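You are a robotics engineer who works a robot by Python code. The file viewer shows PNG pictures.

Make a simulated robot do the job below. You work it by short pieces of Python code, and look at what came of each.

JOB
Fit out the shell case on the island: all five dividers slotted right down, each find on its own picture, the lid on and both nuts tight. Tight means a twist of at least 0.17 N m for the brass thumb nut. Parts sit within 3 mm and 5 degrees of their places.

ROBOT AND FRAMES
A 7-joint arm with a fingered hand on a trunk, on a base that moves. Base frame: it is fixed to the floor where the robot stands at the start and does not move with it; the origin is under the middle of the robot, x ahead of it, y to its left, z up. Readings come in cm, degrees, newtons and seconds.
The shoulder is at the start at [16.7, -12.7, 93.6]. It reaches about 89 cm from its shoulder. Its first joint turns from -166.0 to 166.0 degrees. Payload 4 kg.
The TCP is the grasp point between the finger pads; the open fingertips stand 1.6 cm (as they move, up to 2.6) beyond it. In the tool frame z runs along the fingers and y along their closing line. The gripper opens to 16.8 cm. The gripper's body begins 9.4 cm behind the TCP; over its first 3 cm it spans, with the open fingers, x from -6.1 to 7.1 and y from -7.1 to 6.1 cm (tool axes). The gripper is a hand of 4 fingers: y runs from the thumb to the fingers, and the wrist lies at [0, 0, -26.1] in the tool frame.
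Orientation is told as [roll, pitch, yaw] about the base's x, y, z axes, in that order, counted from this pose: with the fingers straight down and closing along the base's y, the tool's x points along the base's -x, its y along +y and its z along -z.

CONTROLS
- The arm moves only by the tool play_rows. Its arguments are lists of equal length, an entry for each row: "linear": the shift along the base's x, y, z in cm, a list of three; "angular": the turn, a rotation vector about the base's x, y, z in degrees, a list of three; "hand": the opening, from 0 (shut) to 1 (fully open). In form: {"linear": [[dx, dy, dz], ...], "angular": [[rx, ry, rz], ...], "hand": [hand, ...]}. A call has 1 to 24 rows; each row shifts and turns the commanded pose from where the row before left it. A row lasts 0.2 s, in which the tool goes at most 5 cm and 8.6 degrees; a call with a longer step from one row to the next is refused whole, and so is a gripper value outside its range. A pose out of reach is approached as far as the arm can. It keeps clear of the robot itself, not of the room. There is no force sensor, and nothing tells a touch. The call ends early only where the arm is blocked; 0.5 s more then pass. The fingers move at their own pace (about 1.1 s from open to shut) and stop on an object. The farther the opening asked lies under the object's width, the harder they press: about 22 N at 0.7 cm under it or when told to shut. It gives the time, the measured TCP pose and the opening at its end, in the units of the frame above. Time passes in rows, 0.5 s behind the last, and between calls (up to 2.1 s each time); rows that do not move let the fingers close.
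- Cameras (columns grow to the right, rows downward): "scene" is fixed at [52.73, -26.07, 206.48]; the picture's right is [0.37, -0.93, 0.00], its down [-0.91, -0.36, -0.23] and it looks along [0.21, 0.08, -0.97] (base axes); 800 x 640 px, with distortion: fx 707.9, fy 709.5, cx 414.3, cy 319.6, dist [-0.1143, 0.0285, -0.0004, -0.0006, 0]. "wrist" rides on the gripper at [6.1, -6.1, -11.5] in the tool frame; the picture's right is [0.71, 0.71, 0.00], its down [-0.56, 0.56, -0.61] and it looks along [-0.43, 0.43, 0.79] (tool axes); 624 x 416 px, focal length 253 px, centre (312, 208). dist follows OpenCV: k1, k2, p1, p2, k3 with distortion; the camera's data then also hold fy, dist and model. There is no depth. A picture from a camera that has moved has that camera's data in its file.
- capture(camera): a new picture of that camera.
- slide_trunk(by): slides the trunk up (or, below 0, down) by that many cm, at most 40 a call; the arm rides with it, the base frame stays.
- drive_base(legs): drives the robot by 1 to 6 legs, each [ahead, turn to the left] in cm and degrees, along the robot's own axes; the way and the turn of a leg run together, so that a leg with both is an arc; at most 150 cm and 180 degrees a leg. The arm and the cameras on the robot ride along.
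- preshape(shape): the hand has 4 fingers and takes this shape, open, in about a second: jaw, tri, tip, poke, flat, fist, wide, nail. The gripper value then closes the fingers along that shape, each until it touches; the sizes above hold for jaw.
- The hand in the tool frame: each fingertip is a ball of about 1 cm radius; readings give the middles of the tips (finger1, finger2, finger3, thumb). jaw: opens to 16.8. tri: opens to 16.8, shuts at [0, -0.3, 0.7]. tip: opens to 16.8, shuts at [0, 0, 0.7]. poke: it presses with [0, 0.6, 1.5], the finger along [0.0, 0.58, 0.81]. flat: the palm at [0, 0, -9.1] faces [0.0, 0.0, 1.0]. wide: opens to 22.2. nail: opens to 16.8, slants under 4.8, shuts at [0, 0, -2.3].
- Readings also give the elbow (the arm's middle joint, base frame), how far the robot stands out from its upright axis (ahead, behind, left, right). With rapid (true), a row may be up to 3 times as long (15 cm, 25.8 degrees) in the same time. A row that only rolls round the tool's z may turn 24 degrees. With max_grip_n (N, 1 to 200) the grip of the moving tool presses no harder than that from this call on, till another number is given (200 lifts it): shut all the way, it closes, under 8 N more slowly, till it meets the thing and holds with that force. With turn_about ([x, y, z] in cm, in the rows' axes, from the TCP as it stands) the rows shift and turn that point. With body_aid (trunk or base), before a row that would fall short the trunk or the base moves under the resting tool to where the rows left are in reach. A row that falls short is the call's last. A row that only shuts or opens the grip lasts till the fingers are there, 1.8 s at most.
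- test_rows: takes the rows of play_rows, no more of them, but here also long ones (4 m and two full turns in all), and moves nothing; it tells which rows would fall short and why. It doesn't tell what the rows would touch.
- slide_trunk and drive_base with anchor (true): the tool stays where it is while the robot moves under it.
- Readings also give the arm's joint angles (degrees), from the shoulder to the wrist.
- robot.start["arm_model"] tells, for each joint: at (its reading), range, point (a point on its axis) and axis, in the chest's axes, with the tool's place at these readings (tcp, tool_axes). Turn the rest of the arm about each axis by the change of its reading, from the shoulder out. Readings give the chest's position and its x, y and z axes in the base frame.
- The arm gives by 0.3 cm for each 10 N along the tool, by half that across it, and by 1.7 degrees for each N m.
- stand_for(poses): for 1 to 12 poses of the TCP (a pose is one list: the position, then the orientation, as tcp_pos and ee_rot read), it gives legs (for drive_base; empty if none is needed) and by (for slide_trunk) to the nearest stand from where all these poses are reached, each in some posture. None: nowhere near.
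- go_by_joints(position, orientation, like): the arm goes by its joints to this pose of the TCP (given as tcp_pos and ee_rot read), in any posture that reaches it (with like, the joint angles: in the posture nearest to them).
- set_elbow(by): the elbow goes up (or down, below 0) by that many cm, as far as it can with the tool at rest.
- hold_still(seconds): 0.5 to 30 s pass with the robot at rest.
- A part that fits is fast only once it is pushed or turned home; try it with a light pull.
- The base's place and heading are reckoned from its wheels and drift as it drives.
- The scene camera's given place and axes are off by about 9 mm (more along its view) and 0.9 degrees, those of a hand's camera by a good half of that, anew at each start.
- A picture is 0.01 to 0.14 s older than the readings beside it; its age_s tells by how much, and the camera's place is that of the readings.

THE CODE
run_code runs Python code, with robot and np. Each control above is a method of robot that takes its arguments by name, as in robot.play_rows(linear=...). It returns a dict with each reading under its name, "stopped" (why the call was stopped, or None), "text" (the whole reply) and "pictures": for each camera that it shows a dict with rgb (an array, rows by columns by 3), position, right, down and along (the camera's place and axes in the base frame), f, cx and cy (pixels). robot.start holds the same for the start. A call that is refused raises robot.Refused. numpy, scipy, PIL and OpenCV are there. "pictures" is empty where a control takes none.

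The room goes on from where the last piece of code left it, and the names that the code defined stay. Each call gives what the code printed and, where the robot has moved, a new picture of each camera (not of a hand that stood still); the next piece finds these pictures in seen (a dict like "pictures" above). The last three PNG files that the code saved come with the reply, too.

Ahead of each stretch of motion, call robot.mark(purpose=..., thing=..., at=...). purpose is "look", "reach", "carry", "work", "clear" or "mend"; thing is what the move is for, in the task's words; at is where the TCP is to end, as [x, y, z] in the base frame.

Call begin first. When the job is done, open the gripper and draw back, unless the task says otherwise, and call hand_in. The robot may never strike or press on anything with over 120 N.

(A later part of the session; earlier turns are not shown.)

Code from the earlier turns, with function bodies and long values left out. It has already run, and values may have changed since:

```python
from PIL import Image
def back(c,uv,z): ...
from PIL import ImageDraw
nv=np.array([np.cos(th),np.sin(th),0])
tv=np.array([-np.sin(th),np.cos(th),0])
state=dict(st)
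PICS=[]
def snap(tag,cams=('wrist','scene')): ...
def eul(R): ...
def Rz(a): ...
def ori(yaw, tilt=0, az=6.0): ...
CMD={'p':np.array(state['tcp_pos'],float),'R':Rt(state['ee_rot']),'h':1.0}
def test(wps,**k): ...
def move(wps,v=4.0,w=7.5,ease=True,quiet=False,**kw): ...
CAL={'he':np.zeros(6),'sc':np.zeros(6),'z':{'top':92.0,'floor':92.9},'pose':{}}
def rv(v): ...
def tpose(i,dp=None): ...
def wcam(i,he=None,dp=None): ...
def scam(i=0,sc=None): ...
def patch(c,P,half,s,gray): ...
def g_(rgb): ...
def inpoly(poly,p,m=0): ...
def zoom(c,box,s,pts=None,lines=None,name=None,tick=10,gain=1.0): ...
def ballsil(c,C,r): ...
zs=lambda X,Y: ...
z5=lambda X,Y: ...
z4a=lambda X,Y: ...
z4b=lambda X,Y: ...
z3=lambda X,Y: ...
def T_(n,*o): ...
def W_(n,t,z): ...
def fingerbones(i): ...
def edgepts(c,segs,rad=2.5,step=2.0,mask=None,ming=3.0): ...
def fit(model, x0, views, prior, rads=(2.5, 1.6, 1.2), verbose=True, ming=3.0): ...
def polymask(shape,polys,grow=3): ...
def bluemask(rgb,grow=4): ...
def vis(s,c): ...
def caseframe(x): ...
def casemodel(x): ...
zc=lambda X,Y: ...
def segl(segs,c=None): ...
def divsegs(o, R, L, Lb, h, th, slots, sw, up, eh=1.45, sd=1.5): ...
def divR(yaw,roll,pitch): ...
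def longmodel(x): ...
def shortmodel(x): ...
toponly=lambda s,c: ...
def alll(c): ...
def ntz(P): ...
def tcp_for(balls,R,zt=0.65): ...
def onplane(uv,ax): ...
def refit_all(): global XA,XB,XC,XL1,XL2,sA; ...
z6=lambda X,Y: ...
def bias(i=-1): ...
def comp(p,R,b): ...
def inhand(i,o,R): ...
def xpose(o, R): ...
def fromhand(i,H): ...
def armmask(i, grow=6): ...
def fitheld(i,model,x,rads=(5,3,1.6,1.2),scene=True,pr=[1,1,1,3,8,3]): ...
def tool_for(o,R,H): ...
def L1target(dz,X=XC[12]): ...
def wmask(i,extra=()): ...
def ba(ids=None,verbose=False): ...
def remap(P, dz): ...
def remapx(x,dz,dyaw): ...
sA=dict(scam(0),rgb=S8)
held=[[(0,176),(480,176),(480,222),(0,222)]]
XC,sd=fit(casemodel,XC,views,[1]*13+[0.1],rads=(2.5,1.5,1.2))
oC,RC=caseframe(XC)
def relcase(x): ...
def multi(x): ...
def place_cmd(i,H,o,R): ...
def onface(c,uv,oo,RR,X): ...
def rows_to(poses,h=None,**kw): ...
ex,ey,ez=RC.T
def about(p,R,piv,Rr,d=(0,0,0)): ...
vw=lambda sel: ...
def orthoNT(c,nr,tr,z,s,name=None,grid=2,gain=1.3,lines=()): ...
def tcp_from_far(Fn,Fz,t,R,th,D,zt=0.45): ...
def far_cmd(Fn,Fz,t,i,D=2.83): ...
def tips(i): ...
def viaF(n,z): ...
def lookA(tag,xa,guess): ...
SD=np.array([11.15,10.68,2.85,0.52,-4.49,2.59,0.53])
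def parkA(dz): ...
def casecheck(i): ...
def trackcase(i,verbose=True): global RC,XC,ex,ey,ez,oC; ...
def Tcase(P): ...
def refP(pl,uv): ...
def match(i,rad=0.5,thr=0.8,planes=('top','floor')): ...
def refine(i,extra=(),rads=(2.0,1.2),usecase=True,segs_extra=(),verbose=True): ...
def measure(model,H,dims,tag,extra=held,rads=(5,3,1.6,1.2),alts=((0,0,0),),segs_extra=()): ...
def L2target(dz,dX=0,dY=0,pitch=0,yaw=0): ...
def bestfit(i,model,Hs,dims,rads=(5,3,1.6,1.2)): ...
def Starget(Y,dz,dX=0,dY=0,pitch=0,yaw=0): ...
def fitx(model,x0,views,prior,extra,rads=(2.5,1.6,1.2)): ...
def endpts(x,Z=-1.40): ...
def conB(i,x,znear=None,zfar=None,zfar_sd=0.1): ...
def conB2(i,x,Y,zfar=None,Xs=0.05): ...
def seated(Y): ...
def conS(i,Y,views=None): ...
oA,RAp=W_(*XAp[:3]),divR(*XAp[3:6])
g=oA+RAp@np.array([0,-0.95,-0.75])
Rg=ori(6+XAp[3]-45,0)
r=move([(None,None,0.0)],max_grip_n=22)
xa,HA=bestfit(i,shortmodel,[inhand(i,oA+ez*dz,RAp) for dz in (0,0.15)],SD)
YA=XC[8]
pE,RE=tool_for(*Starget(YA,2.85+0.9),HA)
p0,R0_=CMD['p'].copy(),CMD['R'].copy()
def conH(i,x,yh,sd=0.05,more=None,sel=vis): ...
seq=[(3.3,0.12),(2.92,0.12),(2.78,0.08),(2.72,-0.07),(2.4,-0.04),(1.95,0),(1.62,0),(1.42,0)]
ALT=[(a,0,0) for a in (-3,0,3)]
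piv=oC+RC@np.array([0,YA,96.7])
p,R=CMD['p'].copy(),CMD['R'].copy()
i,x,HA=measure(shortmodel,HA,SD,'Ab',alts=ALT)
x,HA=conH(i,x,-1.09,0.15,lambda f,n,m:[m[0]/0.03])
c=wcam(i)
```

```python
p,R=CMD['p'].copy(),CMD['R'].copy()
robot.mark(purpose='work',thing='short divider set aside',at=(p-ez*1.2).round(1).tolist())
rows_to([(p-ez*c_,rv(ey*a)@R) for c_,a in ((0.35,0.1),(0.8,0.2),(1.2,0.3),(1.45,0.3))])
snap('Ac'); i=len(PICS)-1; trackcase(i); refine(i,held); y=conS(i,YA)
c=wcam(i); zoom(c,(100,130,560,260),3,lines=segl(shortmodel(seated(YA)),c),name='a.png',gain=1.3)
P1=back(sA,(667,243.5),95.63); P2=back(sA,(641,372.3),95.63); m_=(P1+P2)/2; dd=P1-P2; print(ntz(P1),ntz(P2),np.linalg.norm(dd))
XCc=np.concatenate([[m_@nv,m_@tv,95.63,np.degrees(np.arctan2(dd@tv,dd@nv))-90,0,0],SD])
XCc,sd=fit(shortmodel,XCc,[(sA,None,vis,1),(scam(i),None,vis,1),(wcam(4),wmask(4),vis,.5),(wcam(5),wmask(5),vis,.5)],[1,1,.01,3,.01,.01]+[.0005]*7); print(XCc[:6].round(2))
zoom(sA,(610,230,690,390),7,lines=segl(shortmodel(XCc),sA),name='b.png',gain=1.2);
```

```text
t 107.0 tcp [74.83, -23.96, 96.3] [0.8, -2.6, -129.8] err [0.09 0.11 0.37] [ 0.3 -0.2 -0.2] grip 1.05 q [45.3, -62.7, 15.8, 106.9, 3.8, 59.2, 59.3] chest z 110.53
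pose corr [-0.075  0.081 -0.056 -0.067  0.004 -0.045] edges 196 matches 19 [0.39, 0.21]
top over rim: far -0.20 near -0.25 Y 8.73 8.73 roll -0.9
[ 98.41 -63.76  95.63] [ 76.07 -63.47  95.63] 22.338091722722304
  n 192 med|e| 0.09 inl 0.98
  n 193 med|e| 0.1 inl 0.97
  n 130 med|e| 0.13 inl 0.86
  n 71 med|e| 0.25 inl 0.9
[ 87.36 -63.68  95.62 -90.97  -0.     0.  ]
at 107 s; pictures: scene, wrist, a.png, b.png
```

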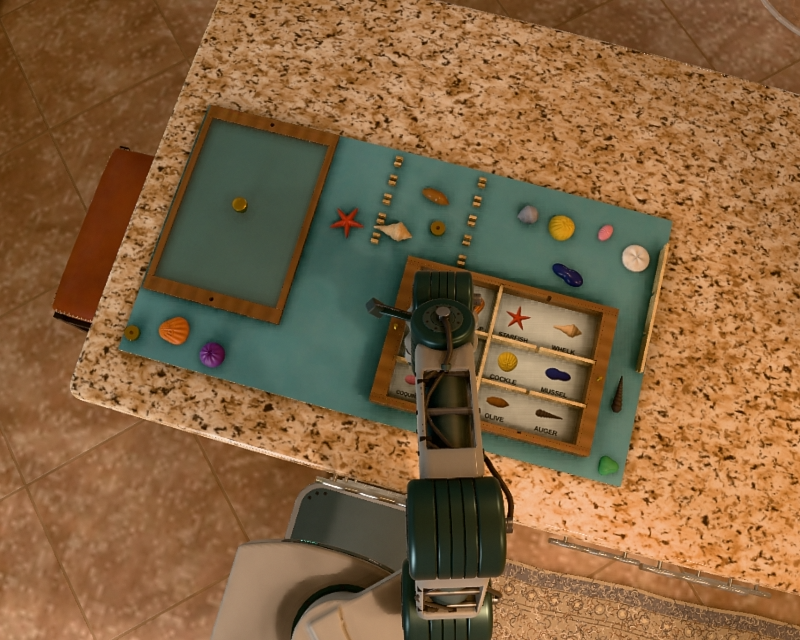

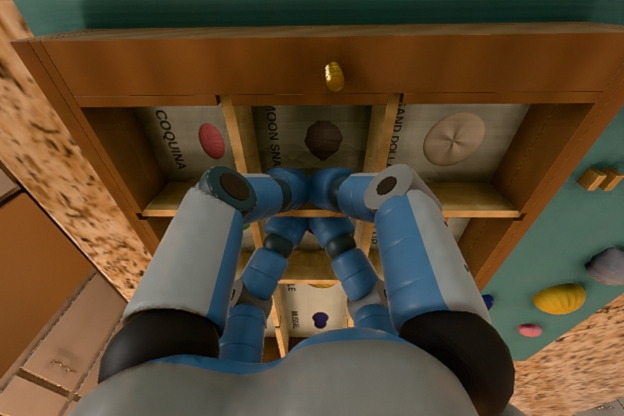

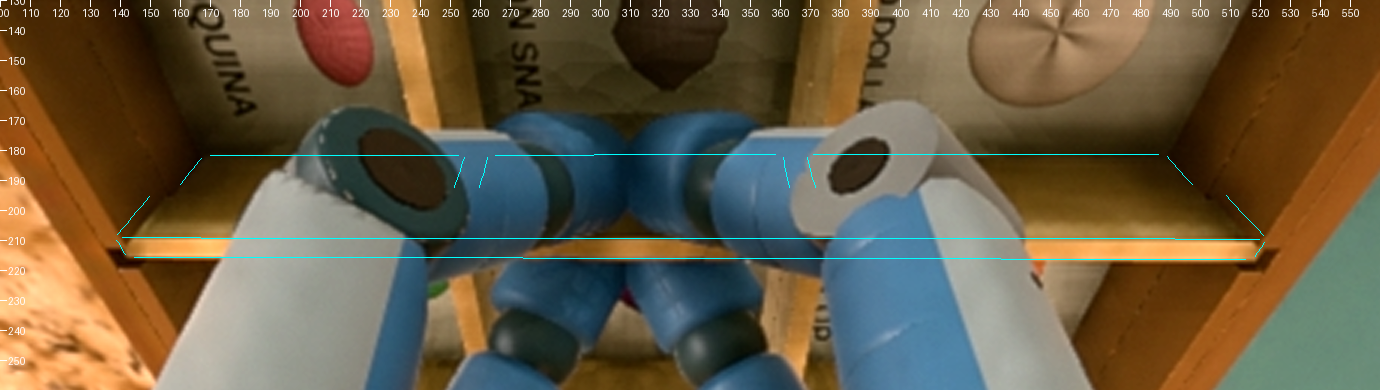

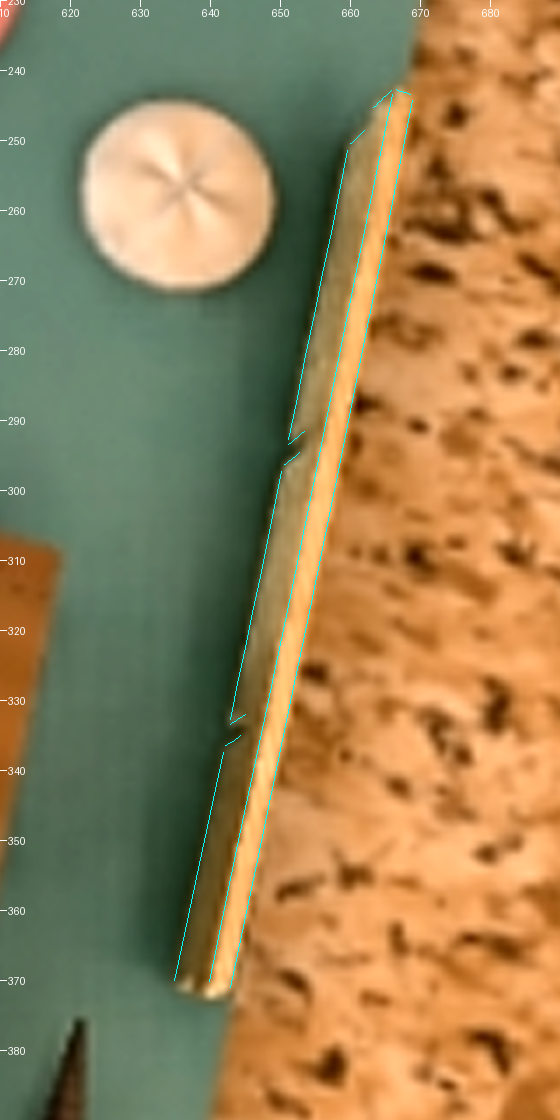

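```python
robot.mark(purpose='clear',thing='short divider set aside',at=(CMD['p']+ez*4).round(1).tolist())
move([(CMD['p']+ez*0.3,None,0.12)],quiet=True)
oA,RAp=W_(*XCc[:3]),divR(*XCc[3:6])
g=oA+RAp@np.array([0,-0.95,-0.75]); p0=CMD['p'].copy()
for tl,az in ((0,0),(3,-45),(5,-45),(7,-45)):
    Rg=ori(6+XCc[3]-45,tl,az); pre=tcp_for(g+ez*3.0,Rg,0.72)
    wps=[(p0+ez*2.0,None,0.12,1.8),(p0+ez*5.4-tv*1.5,None,0.14,3),(pre+ez*2.7+tv*4.5-nv*2,Rg,0.2),(pre,Rg,0.2,2.5)]
    r=test(wps+[(tcp_for(g,Rg,0.72),Rg,0.2)])
    if 'every row' in r['text'] and tl>0: break
if 'every row' in r['text']:
    print(tl); robot.mark(purpose='reach',thing='last short divider',at=tcp_for(g,Rg,0.72).round(1).tolist())
    r=move(wps); print(r['fingertips'])
    snap('preC'); i=len(PICS)-1; trackcase(i); refine(i,[[(0,140),(624,140),(624,215),(0,215)]],rads=(3,2,1.2))
    xa=fitheld(i,shortmodel,XCc,rads=(4,2,1.2),pr=[1,1,.1,3,1,.3])
    c=wcam(i); zoom(c,(0,100,624,260),2.2,lines=segl(shortmodel(xa),c)+[(ballsil(c,t,1.1),'yellow') for t in tips(i)],name='a.png',gain=1.3,tick=50); print([ntz(t) for t in tips(i)])
```

```text
14 every row is in reach
fingertips at the last pose, as now bent (base frame): [[93.6, -53.0, 95.1], [93.8, -55.2, 95.0], [91.4, -55.5, 94.9], [91.3, -53.2, 95.0]]
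14 every row is in reach
fingertips at the last pose, as now bent (base frame): [[93.6, -53.0, 95.1], [93.8, -55.2, 95.1], [91.4, -55.5, 94.9], [91.3, -53.2, 94.9]]
3
t 110.7 tcp [92.51, -54.25, 98.43] [2.7, -0.1, -130.1] err [-0.05  0.   -0.16] [ 0.3  0.1 -0.1] grip 3.23 q [36.6, -11.9, 56.7, 35.6, 12.3, 85.1, 8.4] chest z 110.73
[[2.72, -0.02, 0.74], [0.04, 2.66, 0.65], [-2.66, -0.06, 0.72], [0.08, -2.55, 0.63]]
pose corr [ 0.081  0.064  0.011  0.004  0.1   -0.016] edges 61 matches 117 [0.17, 0.17]
  n 45 med|e| 0.08 inl 0.96
  n 8 med|e| 0.1 inl 1.0
fit [ 87.366 -63.707  95.619 -90.876   0.583   0.055] +- [0.059 0.047 0.068 0.178 0.257 0.256]
[array([ 88.44, -61.74,  97.71]), array([ 88.36, -65.55,  97.84]), array([ 84.55, -65.47,  97.72]), array([ 84.63, -61.67,  97.59])]
at 111 s; pictures: scene, wrist, a.png
```

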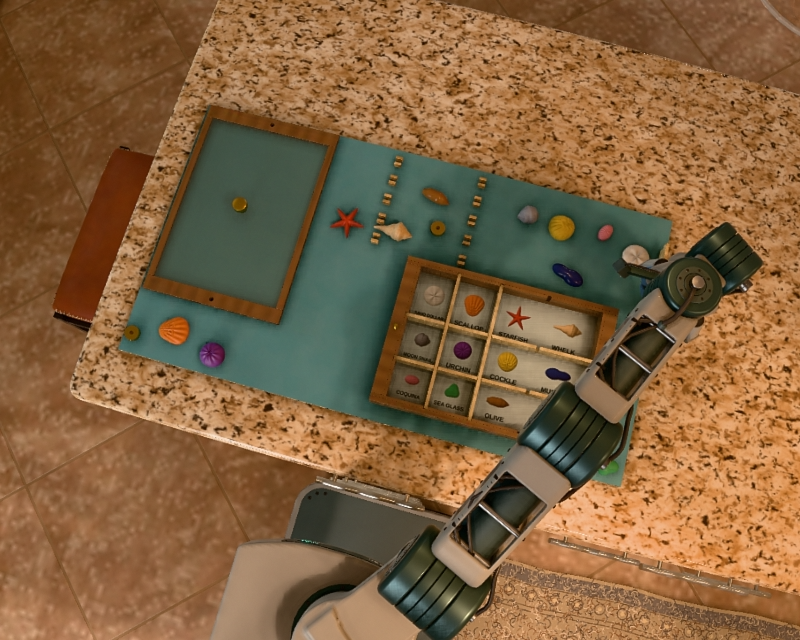

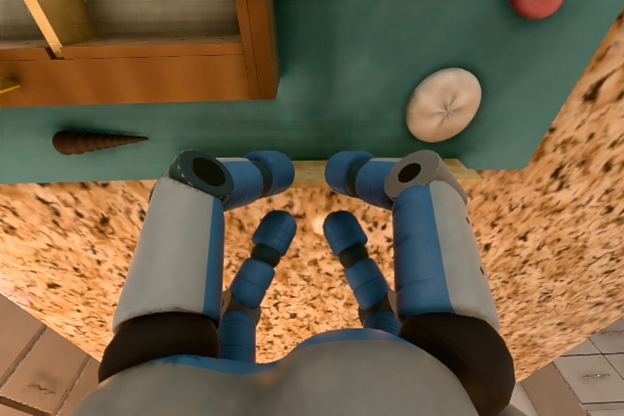

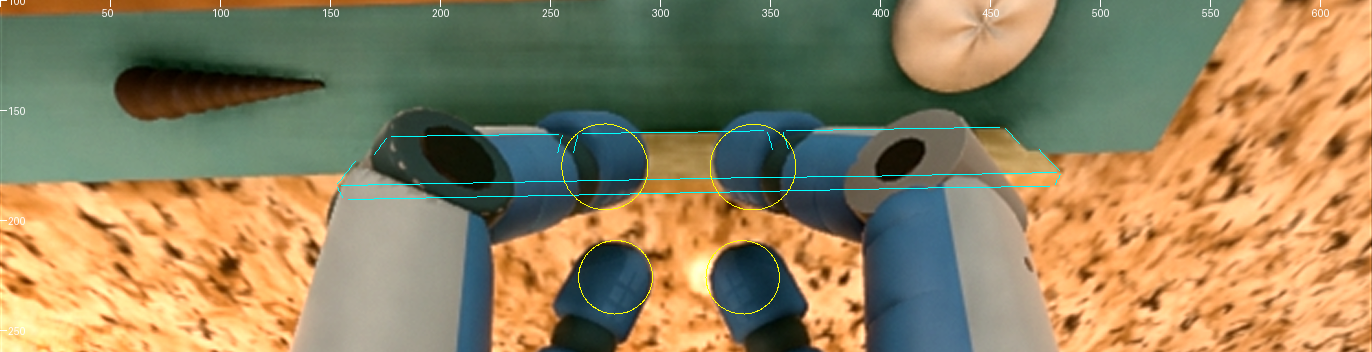

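```python
Rg=ori(6+XCc[3]-45,1.5,-45)
p,R=comp(tcp_for(g,Rg,0.72),Rg,bias(i))
rows_to([(p+ez*z,R,0.2) for z in (2.4,1.5,0.6,0)])
r=move([(None,None,0.0)],max_grip_n=22); print(r['fingertips'])
snap('gripC'); i=len(PICS)-1; refine(i,held,rads=(3,2,1.2))
xa,HA=bestfit(i,shortmodel,[inhand(i,oA+ez*dz,RAp) for dz in (0,0.15)],SD)
yh=(HA[1].T@(-HA[0])); print('TCP in divider',yh.round(2), 'by static pose',(RAp.T@(tpose(i)[0]-oA)).round(2))
YC=XC[10]
pE,RE=tool_for(*Starget(YC,2.85+0.9),HA); p0,R0_=CMD['p'].copy(),CMD['R'].copy(); print(ntz(pE),eul(RE).round(1))
if 0.7<r['grip_width']<1.6 and abs(xa[4])<5 and abs(xa[5])<3:
    robot.mark(purpose='carry',thing='last short divider',at=(pE-ez*4).round(1).tolist())
    wps=[(p0+ez*2.0-nv*0.4,None,None,2),(p0+ez*6.3-nv*3+tv*0.8,None,None,3.5),(p0+ez*7.3-nv*6+tv*4,None,None),(pE+ez*2.7-tv*2+nv*1,RE,None),(pE,RE,None,2)]
    r=test(wps)
    if 'every row' in r['text']:
        move(wps)
        ALT=[(a,0,0) for a in (-1.5,0,1.5)]
        i,x,HA=measure(shortmodel,HA,SD,'hoverC',rads=(6,3,1.6,1.2),alts=ALT); print('TCP in divider',(HA[1].T@(-HA[0])).round(2))
        c=wcam(i); zoom(c,(60,60,580,300),2.7,lines=segl(shortmodel(x),c)+[(l,'red') for l in segl(casemodel(XC),c)],name='a.png',gain=1.3,tick=50);
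```

```text
t 112.0 tcp [92.37, -54.24, 95.49] [1.8, -0.3, -129.8] err [-0.12  0.08 -0.26] [-0.  0.  0.] grip 3.23 q [39.0, -14.1, 58.1, 38.6, 6.7, 81.7, 13.4] chest z 110.73
t 113.3 tcp [92.4, -54.24, 95.49] [1.8, -0.3, -129.7] err [-0.09  0.08 -0.26] [-0.   0.   0.1] grip 0.98 q [39.1, -14.1, 58.2, 38.5, 6.4, 81.8, 13.6] chest z 110.73
[[1.23, 0.02, 0.57], [0.04, 1.33, 0.61], [-1.33, 0.01, 0.69], [0.09, -1.19, 0.63]]
pose corr [ 0.07  -0.008  0.076  0.001  0.111  0.028] edges 47 matches 111 [0.2, 0.17]
fit [ 87.32 -63.82  95.67 -90.27   0.07   1.06] 107 [94, 19]
TCP in divider [-0.13 -1.02 -0.05] by static pose [ 0.03 -1.05 -0.02]
[ 71.95 -46.34 100.37] [   1.    -1.2 -129.1]
10 every row is in reach
fingertips at the last pose, as now bent (base frame): [[77.1, -37.6, 99.7], [77.4, -39.3, 99.8], [75.6, -39.5, 99.8], [75.4, -37.8, 99.7]]
t 115.8 tcp [76.32, -38.42, 100.27] [0.9, -1.1, -129.2] err [-0.08  0.15 -0.1 ] [ 0.1  0.  -0.1] grip 1.01 q [51.5, -46.8, 12.0, 103.5, 3.4, 64.5, 36.8] chest z 110.49
pose corr [ 0.033  0.006  0.072 -0.046 -0.005 -0.007] edges 169 matches 98 [0.3, 0.14]
fit [ 73.316 -46.303 100.53  -90.719   0.411  -1.408] +- [0.05 0.01 0.01 0.2  0.14 0.25] inliers [88] [93]
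in case frame [  0.349  -5.947 100.53 ] top over rim 3.855 ZXY [-90.98  -1.41   0.41]
  end [11.458 -6.127 98.807] body corner [10.954 -6.109 97.419]
  end [-10.832  -5.745  99.355] body corner [-10.396  -5.743  97.943]
TCP in divider [-0.04 -1.35 -0.29]
at 116 s; pictures: scene, wrist, a.png
```

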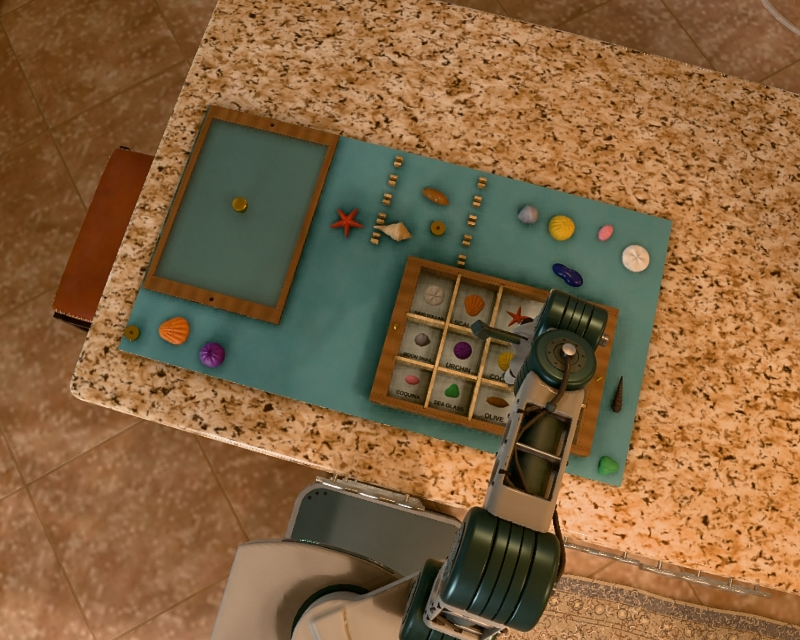

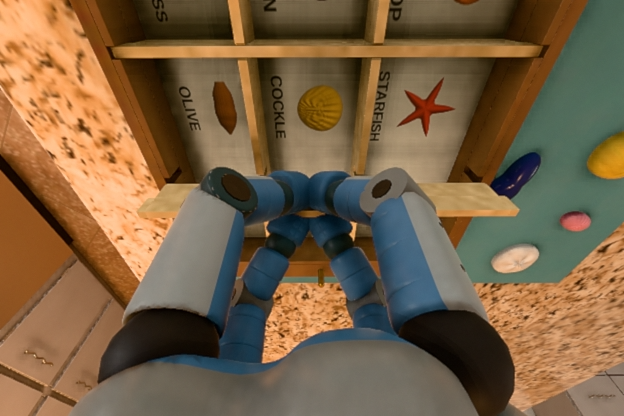

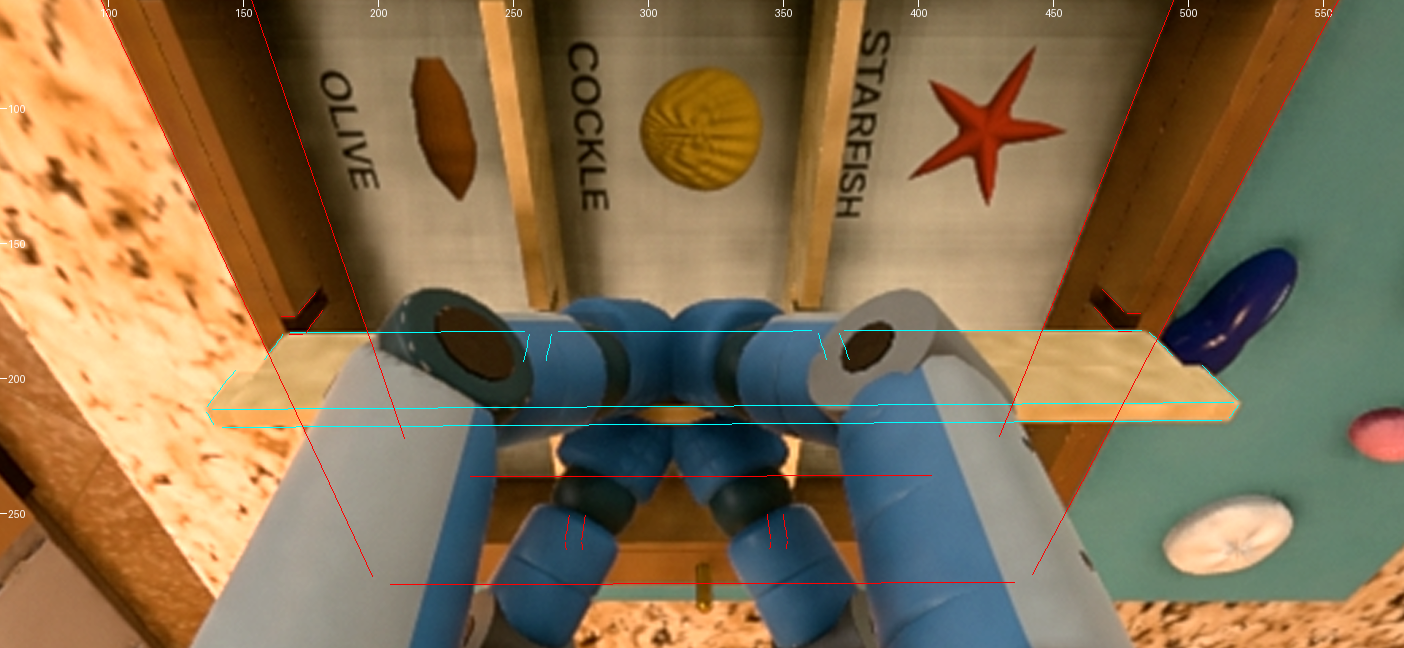

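```python
x,HA=conH(i,x,-1.08,0.06)
seq=[(3.3,0.12),(2.92,0.12),(2.78,0.08),(2.72,-0.07),(2.4,-0.04),(1.95,0),(1.62,0)]
rows_to([place_cmd(i,HA,*Starget(YC,dz,dX,0,0.8)) for dz,dX in seq])
ALT=[(a,0,0) for a in (-3,0,3)]
i,x,HA=measure(shortmodel,HA,SD,'Ca',alts=ALT); x,HA=conH(i,x,-1.1,0.15,lambda f,n,m:[m[0]/0.03])
c=wcam(i); zoom(c,(100,130,560,260),3,lines=segl(shortmodel(x),c)+[(l,'red') for l in segl(casemodel(XC),c)],name='a.png',gain=1.3);
```

```text
cost 6.9
in case frame [  0.134  -5.958 100.512] top over rim 3.837 ZXY [-90.1   -0.31  -0.01]
  end [11.276 -5.978 99.003] body corner [10.798 -5.977 97.605]
  end [-11.024  -5.939  99.122] body corner [-10.561  -5.94   97.719]
TCP in divider [-0.07 -1.14 -0.25]
t 117.5 tcp [76.36, -38.54, 98.22] [1.4, -0.3, -129.2] err [0.07 0.19 0.09] [ 0.3  0.2 -0.1] grip 1.01 q [52.3, -47.2, 12.8, 106.8, 2.1, 59.4, 37.6] chest z 110.49
pose corr [-0.052  0.072 -0.026 -0.018 -0.032 -0.026] edges 190 matches 78 [0.49, 0.18]
fit [ 73.078 -46.364  98.429 -90.374   0.151   0.007] +- [0.05 0.01 0.01 0.2  0.16 0.25] inliers [85] [92]
in case frame [ 0.111 -6.007 98.429] top over rim 1.755 ZXY [-90.64   0.01   0.15]
  end [11.26  -6.127 96.981] body corner [10.79  -6.118 95.581]
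  end [-11.039  -5.879  96.978] body corner [-10.568  -5.88   95.578]
cost 6.1
in case frame [-0.011 -6.01  98.413] top over rim 1.738 ZXY [-90.17   0.64  -0.09]
  end [11.155 -6.045 97.089] body corner [10.701 -6.046 95.684]
  end [-11.144  -5.98   96.838] body corner [-10.658  -5.983  95.444]
TCP in divider [-0.06 -1.12 -0.24]
at 117 s; pictures: scene, wrist, a.png
```

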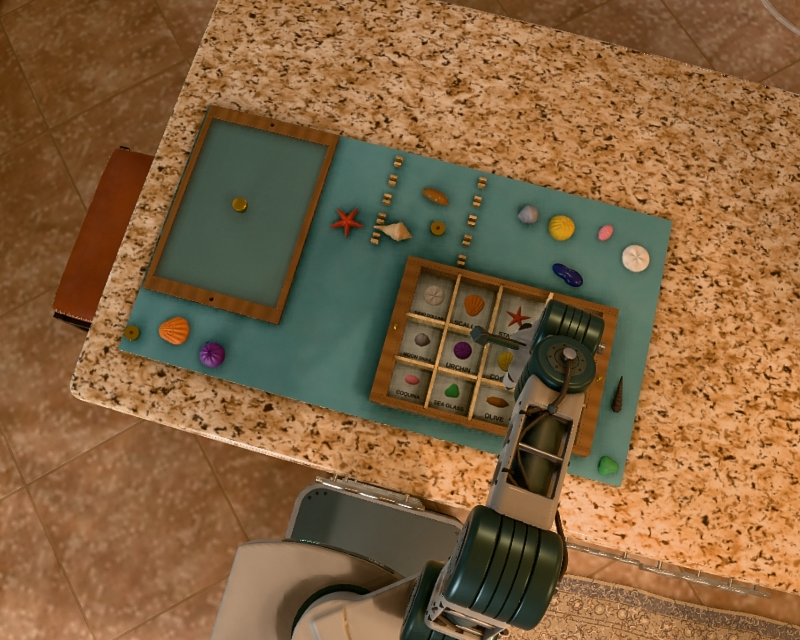

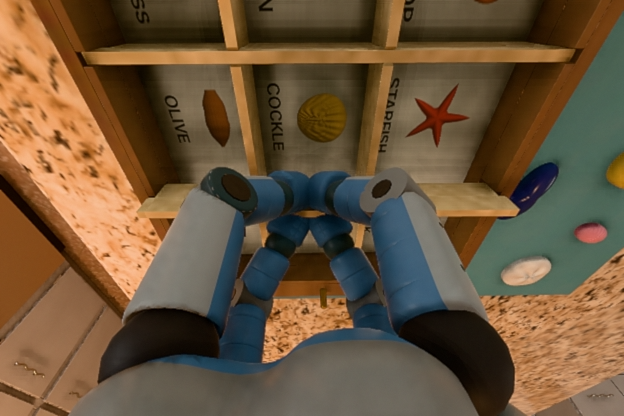

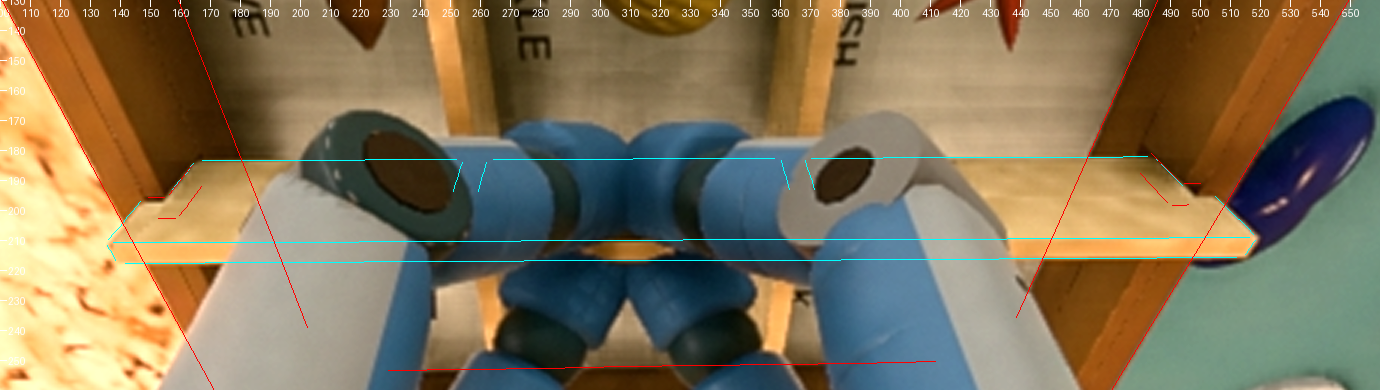

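```python
piv=oC+RC@np.array([0,YC,96.7]); p,R=CMD['p'].copy(),CMD['R'].copy()
rows_to([about(p,R,piv,Rz(0.17),ez*c_+ey*(dy-0.09)) for dy,c_ in [(0,-0.15),(0,-0.4),(-0.1,-0.55),(0.0,-0.66),(0.1,-0.75),(0,-0.9)]])
i,x,HA=measure(shortmodel,HA,SD,'Cb',alts=ALT); x,HA=conH(i,x,-1.12,0.15,lambda f,n,m:[m[0]/0.03])
c=wcam(i); zoom(c,(100,130,560,260),3,lines=segl(shortmodel(x),c)+[(l,'red') for l in segl(casemodel(XC),c)],name='a.png',gain=1.3);
```

```text
t 118.8 tcp [76.23, -38.7, 97.31] [1.5, -0.6, -128.8] err [-0.07  0.12  0.08] [0.  0.3 0.1] grip 1.02 q [52.3, -47.3, 13.7, 107.5, 2.6, 58.0, 36.9] chest z 110.58
pose corr [-0.008  0.035  0.039  0.013  0.    -0.037] edges 181 matches 64 [0.42, 0.19]
fit [ 73.12  -46.493  97.541 -89.776  -0.534  -3.172] +- [0.05 0.01 0.01 0.2  0.15 0.25] inliers [82] [90]
in case frame [ 0.152 -6.137 97.541] top over rim 0.866 ZXY [-90.04  -3.17  -0.53]
  end [11.205 -6.158 95.476] body corner [10.658 -6.17  94.105]
  end [-11.061  -6.142  96.71 ] body corner [-10.669  -6.156  95.287]
cost 6.1
in case frame [ 0.104 -6.143 97.535] top over rim 0.86 ZXY [-89.84  -2.92  -0.57]
  end [11.165 -6.127 95.518] body corner [10.624 -6.142 94.144]
  end [-11.106  -6.189  96.656] body corner [-10.708  -6.201  95.234]
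TCP in divider [-0.04 -1.27 -0.28]
at 119 s; pictures: scene, wrist, a.png
```

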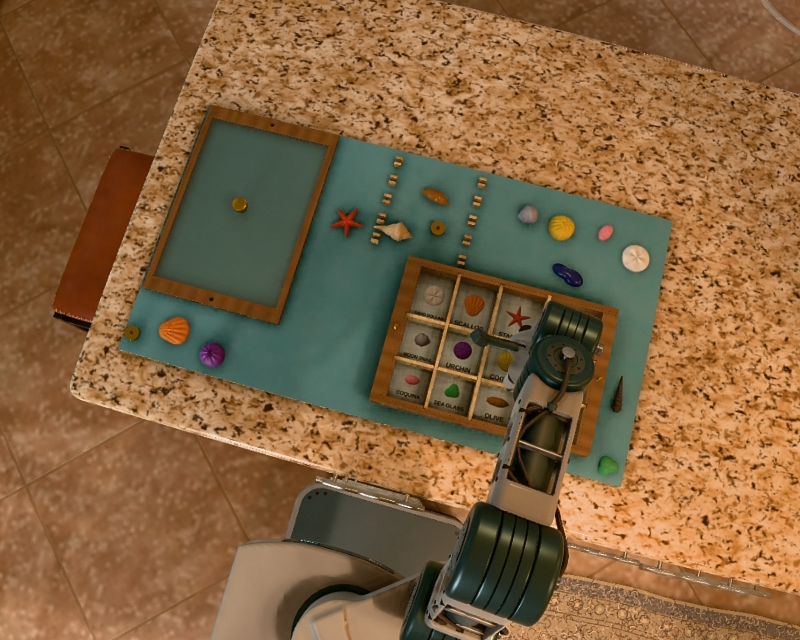

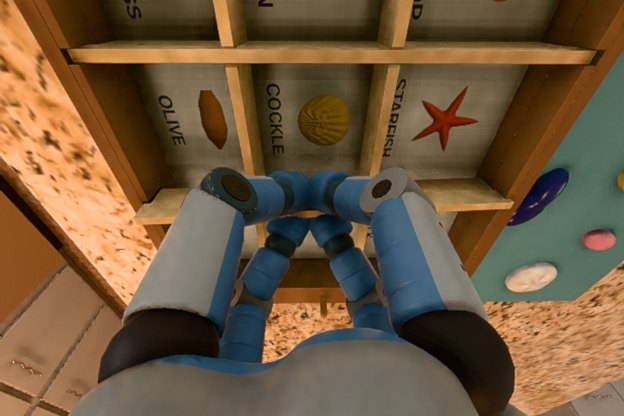

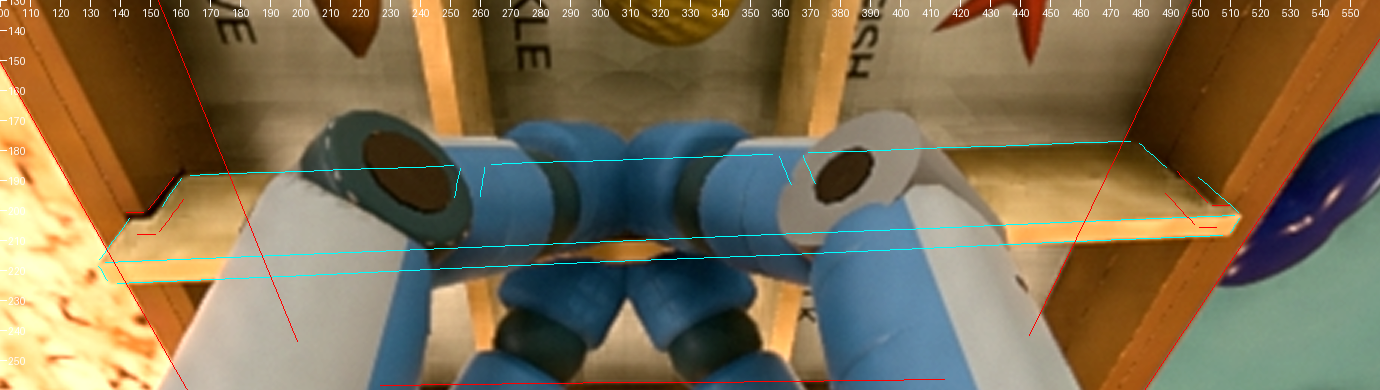

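```python
piv=oC+RC@np.array([8,YC,96.0]); p,R=CMD['p'].copy(),CMD['R'].copy()
rows_to([about(p,R,piv,Rz(a),ez*c_) for a,c_ in [(-0.2,0.03),(-0.4,0.03),(-0.65,0),(-0.45,-0.05),(-0.3,-0.15)]])
ALT=[(a,0,0) for a in (-3,0,3)]
i,x,HA=measure(shortmodel,HA,SD,'Cc',alts=ALT); x,HA=conH(i,x,-1.12,0.15,lambda f,n,m:[m[0]/0.03])
c=wcam(i); zoom(c,(100,130,560,260),3,lines=segl(shortmodel(x),c)+[(l,'red') for l in segl(casemodel(XC),c)],name='a.png',gain=1.3);
```

```text
t 120.2 tcp [76.23, -38.68, 97.29] [1.5, -0.4, -129.0] err [-0.06  0.1   0.21] [0.2 0.2 0.2] grip 1.02 q [52.3, -47.3, 13.6, 107.7, 2.5, 57.7, 37.2] chest z 110.58
pose corr [-0.007  0.025  0.043 -0.037 -0.098 -0.113] edges 189 matches 62 [0.48, 0.19]
fit [ 73.107 -46.481  97.527 -89.791  -0.569  -3.168] +- [0.05 0.01 0.01 0.19 0.14 0.24] inliers [86] [95]
in case frame [ 0.138 -6.124 97.527] top over rim 0.852 ZXY [-90.05  -3.17  -0.57]
  end [11.191 -6.149 95.463] body corner [10.644 -6.162 94.091]
  end [-11.075  -6.128  96.695] body corner [-10.683  -6.142  95.271]
cost 6.3
in case frame [ 0.103 -6.129 97.522] top over rim 0.848 ZXY [-89.91  -2.98  -0.6 ]
  end [11.162 -6.126 95.494] body corner [10.62  -6.141 94.12 ]
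  end [-11.108  -6.162  96.655] body corner [-10.711  -6.176  95.233]
TCP in divider [-0.04 -1.27 -0.29]
at 120 s; pictures: scene, wrist, a.png
```

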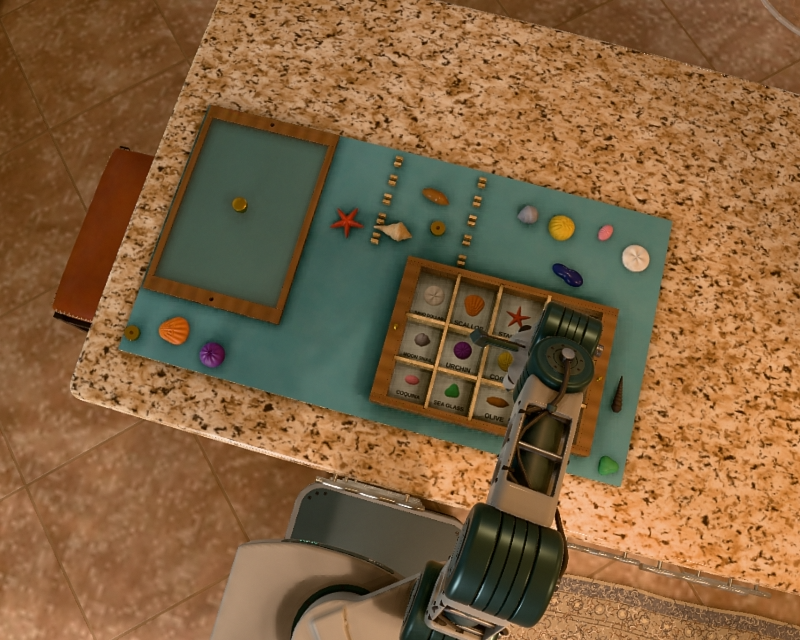

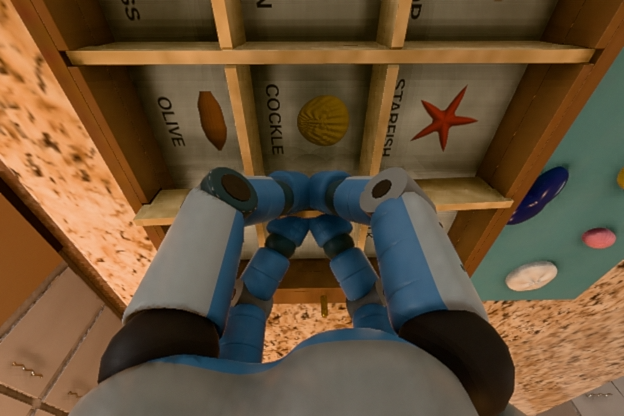

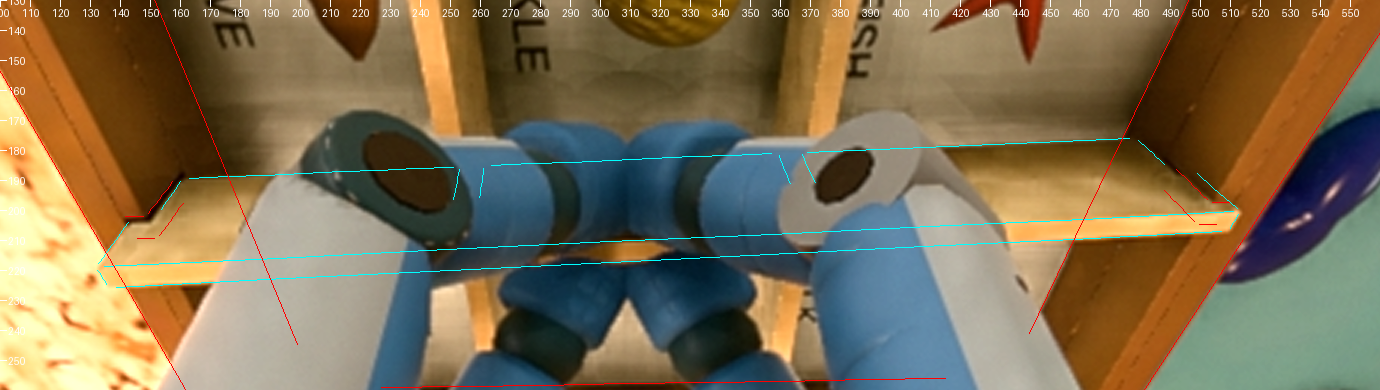

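```python
piv=oC+RC@np.array([-1.2,YC,97.0]); p,R=CMD['p'].copy(),CMD['R'].copy()
rows_to([about(p,R,piv,rv(-ey*a),ez*c_+ey*dy) for a,c_,dy in [(0.5,0.35,0.0),(1.2,0.6,0.04),(1.4,0.6,0.12),(1.4,0.55,0.2),(1.4,0.42,0.12),(1.2,0.25,0.06)]])
i,x,HA=measure(shortmodel,HA,SD,'Cd',alts=[(a,0,0) for a in (-4.5,-2,0,2,4.5)]); x,HA=conH(i,x,-1.12,0.15,lambda f,n,m:[m[0]/0.03])
c=wcam(i); zoom(c,(100,130,560,260),3,lines=segl(shortmodel(x),c)+[(l,'red') for l in segl(casemodel(XC),c)],name='a.png',gain=1.3);
```

```text
t 121.9 tcp [76.2, -38.69, 97.3] [2.6, 0.7, -129.2] err [-0.08  0.03 -0.03] [ 0.2 -0.1 -0. ] grip 1.02 q [52.9, -47.8, 12.4, 109.4, 1.9, 55.8, 37.8] chest z 110.57
pose corr [ 0.013  0.064 -0.004  0.003 -0.036 -0.037] edges 185 matches 62 [0.47, 0.19]
fit [ 73.03  -46.432  97.543 -90.033  -0.465  -0.675] +- [0.04 0.01 0.01 0.15 0.14 0.19] inliers [81, 4] [89, 4]
in case frame [ 0.062 -6.075 97.543] top over rim 0.868 ZXY [-90.3   -0.68  -0.47]
  end [11.194 -6.144 95.962] body corner [10.708 -6.153 94.568]
  end [-11.104  -6.029  96.225] body corner [-10.651  -6.042  94.82 ]
cost 5.5
in case frame [ 0.023 -6.078 97.538] top over rim 0.863 ZXY [-90.14  -0.47  -0.5 ]
  end [11.16  -6.118 95.996] body corner [10.679 -6.129 94.6  ]
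  end [-11.139  -6.063  96.181] body corner [-10.681  -6.077  94.777]
TCP in divider [-0.04 -1.2  -0.27]
at 122 s; pictures: scene, wrist, a.png
```

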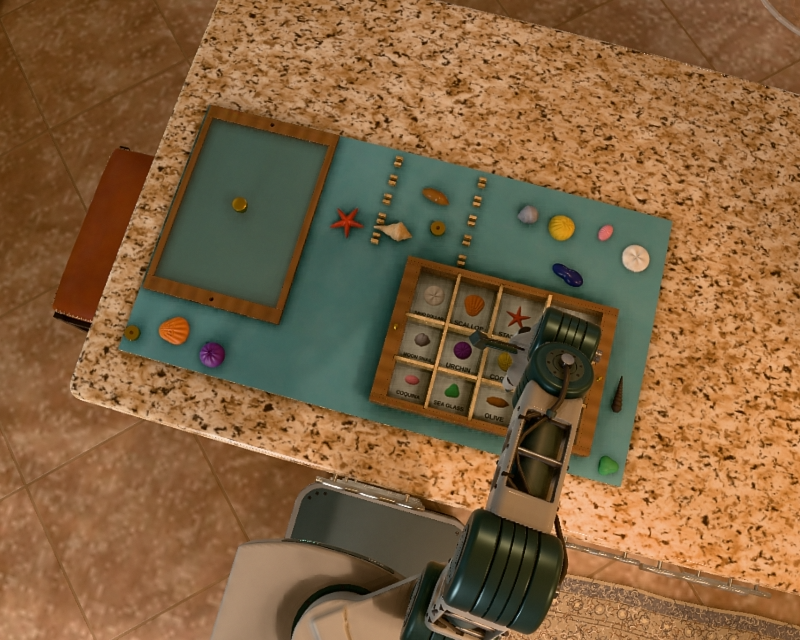

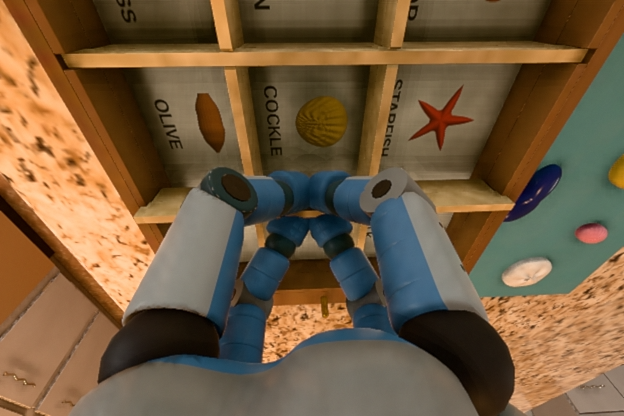

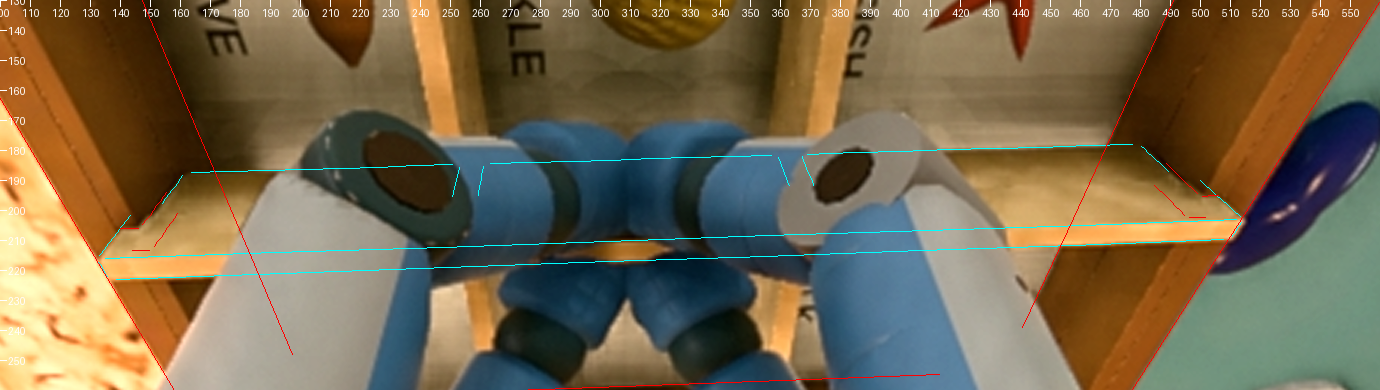

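```python
import inspect
p,R=CMD['p'].copy(),CMD['R'].copy()
robot.mark(purpose='work',thing='short divider',at=(p-ez*1.4).round(1).tolist())
rows_to([(p-ez*c,R) for c in (0.35,0.8,1.15,1.4)])
snap('press5'); i=len(PICS)-1; trackcase(i); refine(i,held); y=conS(i,YC)
print(i,state['tcp_pos'],CMD['p'])
```

```text
t 122.9 tcp [76.25, -38.65, 96.15] [2.7, 0.8, -129.1] err [-0.03  0.07  0.22] [ 0.2 -0.3  0.1] grip 1.02 q [52.9, -47.7, 13.5, 110.4, 1.8, 53.5, 37.9] chest z 110.59
pose corr [-0.031  0.033  0.009 -0.011 -0.033 -0.067] edges 176 matches 39 [0.54, 0.18]
top over rim: far -0.22 near -0.30 Y -6.11 -6.11 roll -0.0
58 [76.25, -38.65, 96.15] [ 76.28256496 -38.71607274  95.93428075]
at 123 s; pictures: scene, wrist
```

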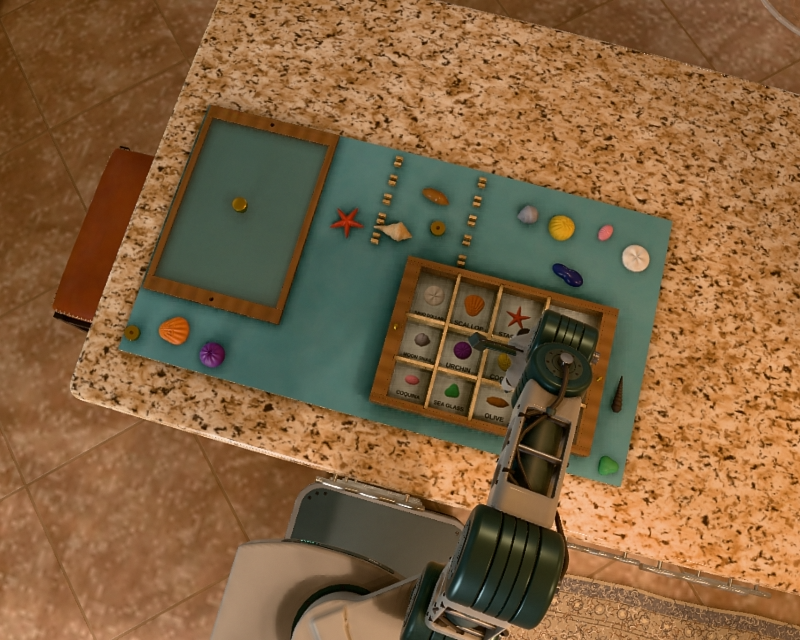

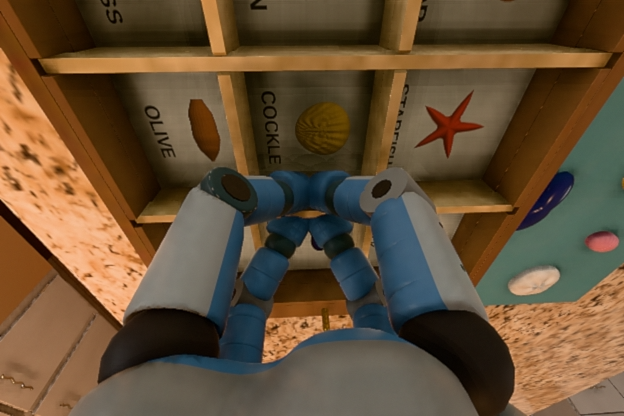

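```python
for k,d in enumerate(PICS):
    s=d['state']; print(k,d['tag'],np.round(ntz(s['tcp_pos']),1),s.get('ee_rot'),round(s.get('grip_width',0),1), k in CAL['pose'])
```

```text
0 start [ 39.5 -23.  114.2] [0.1, 0.0, 0.0] 16.8 True
1 up [ 39.5 -23.1 122.9] [0.1, 0.0, 0.0] 16.8 True
2 drive1 [ 53.4 -49.  123.1] [-0.1, 0.0, 3.5] 16.8 True
3 stand [ 61.1 -47.9 123. ] [0.1, 0.0, 5.3] 16.8 True
4 P1 [ 72.4 -37.6 114.1] [-0.1, 0.1, -17.1] 13.5 True
5 P2 [ 84.6 -27.  107.9] [-0.2, 0.1, -38.9] 10.0 True
6 preL1 [ 95.  -17.8  98.7] [3.3, -3.2, -39.3] 4.5 True
7 gripL1 [ 94.8 -17.8  95.5] [3.4, -3.7, -39.5] 1.2 True
8 liftL1 [ 94.9 -18.   98.8] [3.6, -3.7, -39.8] 1.2 True
9 hoverL1 [ 69.2 -46.1 101. ] [0.1, -4.6, 139.9] 1.4 True
10 L1a [ 68.4 -46.3  99.5] [-0.4, -2.1, 140.0] 1.3 True
11 L1b [ 68.6 -46.3  98.2] [-1.1, -1.9, 139.6] 1.4 True
12 L1c [ 68.3 -46.2  98.3] [-1.1, -1.9, 139.6] 1.4 True
13 L1d [ 68.6 -46.4  97.7] [-1.0, -1.8, 139.4] 1.4 True
14 L1e [ 68.4 -46.3  97.3] [-1.1, -1.9, 139.9] 1.4 True
15 L1f [ 68.3 -46.4  97. ] [-0.9, -1.8, 139.5] 1.4 True
16 L1g [ 68.4 -46.3  96. ] [-1.1, -1.6, 139.5] 1.4 True
17 preA [ 99.1 -19.   98.3] [12.9, -12.6, -41.0] 2.8 True
18 preA2 [ 98.9 -13.2  97. ] [12.9, -12.5, -40.5] 2.0 True
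19 preA3 [ 98.9 -13.2  97. ] [12.9, -12.5, -40.5] 2.0 True
20 preA4 [ 98.9 -13.2  97. ] [12.9, -12.5, -40.5] 2.1 True
21 preA5 [ 98.3 -13.2  97. ] [12.9, -12.5, -40.5] 2.1 True
22 preA6 [ 98.6 -13.4  97. ] [12.9, -12.5, -40.5] 2.1 True
23 preA7 [ 99.1 -13.3  97. ] [13.3, -12.6, -40.4] 2.1 True
24 preA8 [ 98.2 -13.2  96.7] [13.0, -12.5, -40.4] 2.1 True
25 gripA [ 98.5 -13.2  95.4] [13.0, -12.5, -40.4] 1.3 True
26 parkA [ 76.7 -14.2  96.1] [-2.3, 1.8, -131.2] 1.2 True
27 parkA2 [ 76.5 -14.4  95.3] [-0.7, -2.0, -131.2] 1.2 True
28 relA [ 76.5 -14.3  95.1] [-0.7, -2.0, -131.2] 3.7 True
29 preL2 [100.9 -13.2  98.4] [13.1, -13.1, -40.7] 3.0 True
30 gripL2 [101.6 -13.3  95.5] [13.6, -12.5, -40.8] 1.0 True
31 liftL2 [ 99.7 -13.1  99. ] [11.0, -15.6, -41.5] 1.0 True
32 hoverL2 [ 75.2 -29.6 100.4] [4.8, -6.0, -39.1] 1.0 True
33 L2a [ 75.4 -29.7  98.2] [4.0, -4.4, -39.0] 1.1 True
34 L2b [ 75.3 -29.7  97.6] [4.0, -4.3, -39.5] 1.0 True
35 L2c [ 75.5 -29.6  96.4] [3.7, -4.7, -39.4] 1.0 True
36 preB [102.5 -23.6  98.6] [13.3, -13.2, -40.3] 3.1 True
37 gripB [103.  -23.9  95.5] [13.7, -13.4, -40.3] 1.0 True
38 hoverB [ 79.5 -38.7  99.9] [1.5, -3.4, -129.7] 1.0 True
39 Ba [ 79.5 -38.9  97.6] [0.2, -1.6, -130.1] 0.9 True
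40 Bb [ 79.5 -38.6  97.6] [0.4, -1.6, -130.3] 0.9 True
41 Bc [ 79.4 -38.5  97.1] [0.3, -1.8, -130.3] 0.9 True
42 Bd [ 79.4 -38.6  96.3] [0.3, -1.6, -130.3] 0.9 True
43 Be [ 79.5 -38.6  96. ] [1.1, -0.5, -130.1] 0.9 True
44 Bf [ 79.3 -38.5  96.1] [1.1, -0.5, -130.1] 1.9 True
45 preA [ 70.5 -14.2  98.7] [0.3, 0.1, -128.7] 3.3 True
46 gripA2 [ 70.5 -14.6  95.6] [-0.3, 0.1, -129.0] 1.2 True
47 hoverA [ 71.9 -31.6 100.2] [0.8, -0.9, -129.0] 1.0 True
48 Aa [ 71.8 -31.5  98.1] [0.8, -2.9, -129.9] 1.0 True
49 Ab [ 71.8 -31.5  97.2] [0.8, -2.8, -129.7] 1.0 True
50 Ac [ 71.9 -31.6  96.3] [0.8, -2.6, -129.8] 1.1 True
51 preC [ 86.3 -63.6  98.4] [2.7, -0.1, -130.1] 3.2 True
52 gripC [ 86.2 -63.6  95.5] [1.8, -0.3, -129.7] 1.0 True
53 hoverC [ 71.9 -46.2 100.3] [0.9, -1.1, -129.2] 1.0 True
54 Ca [ 71.9 -46.3  98.2] [1.4, -0.3, -129.2] 1.0 True
55 Cb [ 71.8 -46.5  97.3] [1.5, -0.6, -128.8] 1.0 True
56 Cc [ 71.8 -46.4  97.3] [1.5, -0.4, -129.0] 1.0 True
57 Cd [ 71.7 -46.4  97.3] [2.6, 0.7, -129.2] 1.0 True
58 press5 [ 71.8 -46.4  96.2] [2.7, 0.8, -129.1] 1.0 True
at 123 s; pictures: none, as the robot has not moved
```

```python
def sheet(ims,cols,name,labels=None):
    w=max(i.size[0] for i in ims); h=max(i.size[1] for i in ims); rows=(len(ims)+cols-1)//cols
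    S=Image.new('RGB',(w*cols,h*rows))
    for k,im in enumerate(ims):
        if labels: ImageDraw.Draw(im).text((4,im.size[1]-14),str(labels[k]),fill='yellow')
        S.paste(im,((k%cols)*w,(k//cols)*h))
    S.save(name)
sheet([Image.fromarray(PICS[k]['wrist']['rgb']) for k in (2,3,4,5,9,51)],2,'a.png',(2,3,4,5,9,51))
sheet([Image.fromarray(PICS[k]['wrist']['rgb']) for k in (26,45,36,32,53,38)],2,'b.png',(26,45,36,32,53,38))
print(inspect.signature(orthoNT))
```

```text
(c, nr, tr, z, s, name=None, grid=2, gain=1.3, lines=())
at 123 s; pictures: a.png, b.png
```

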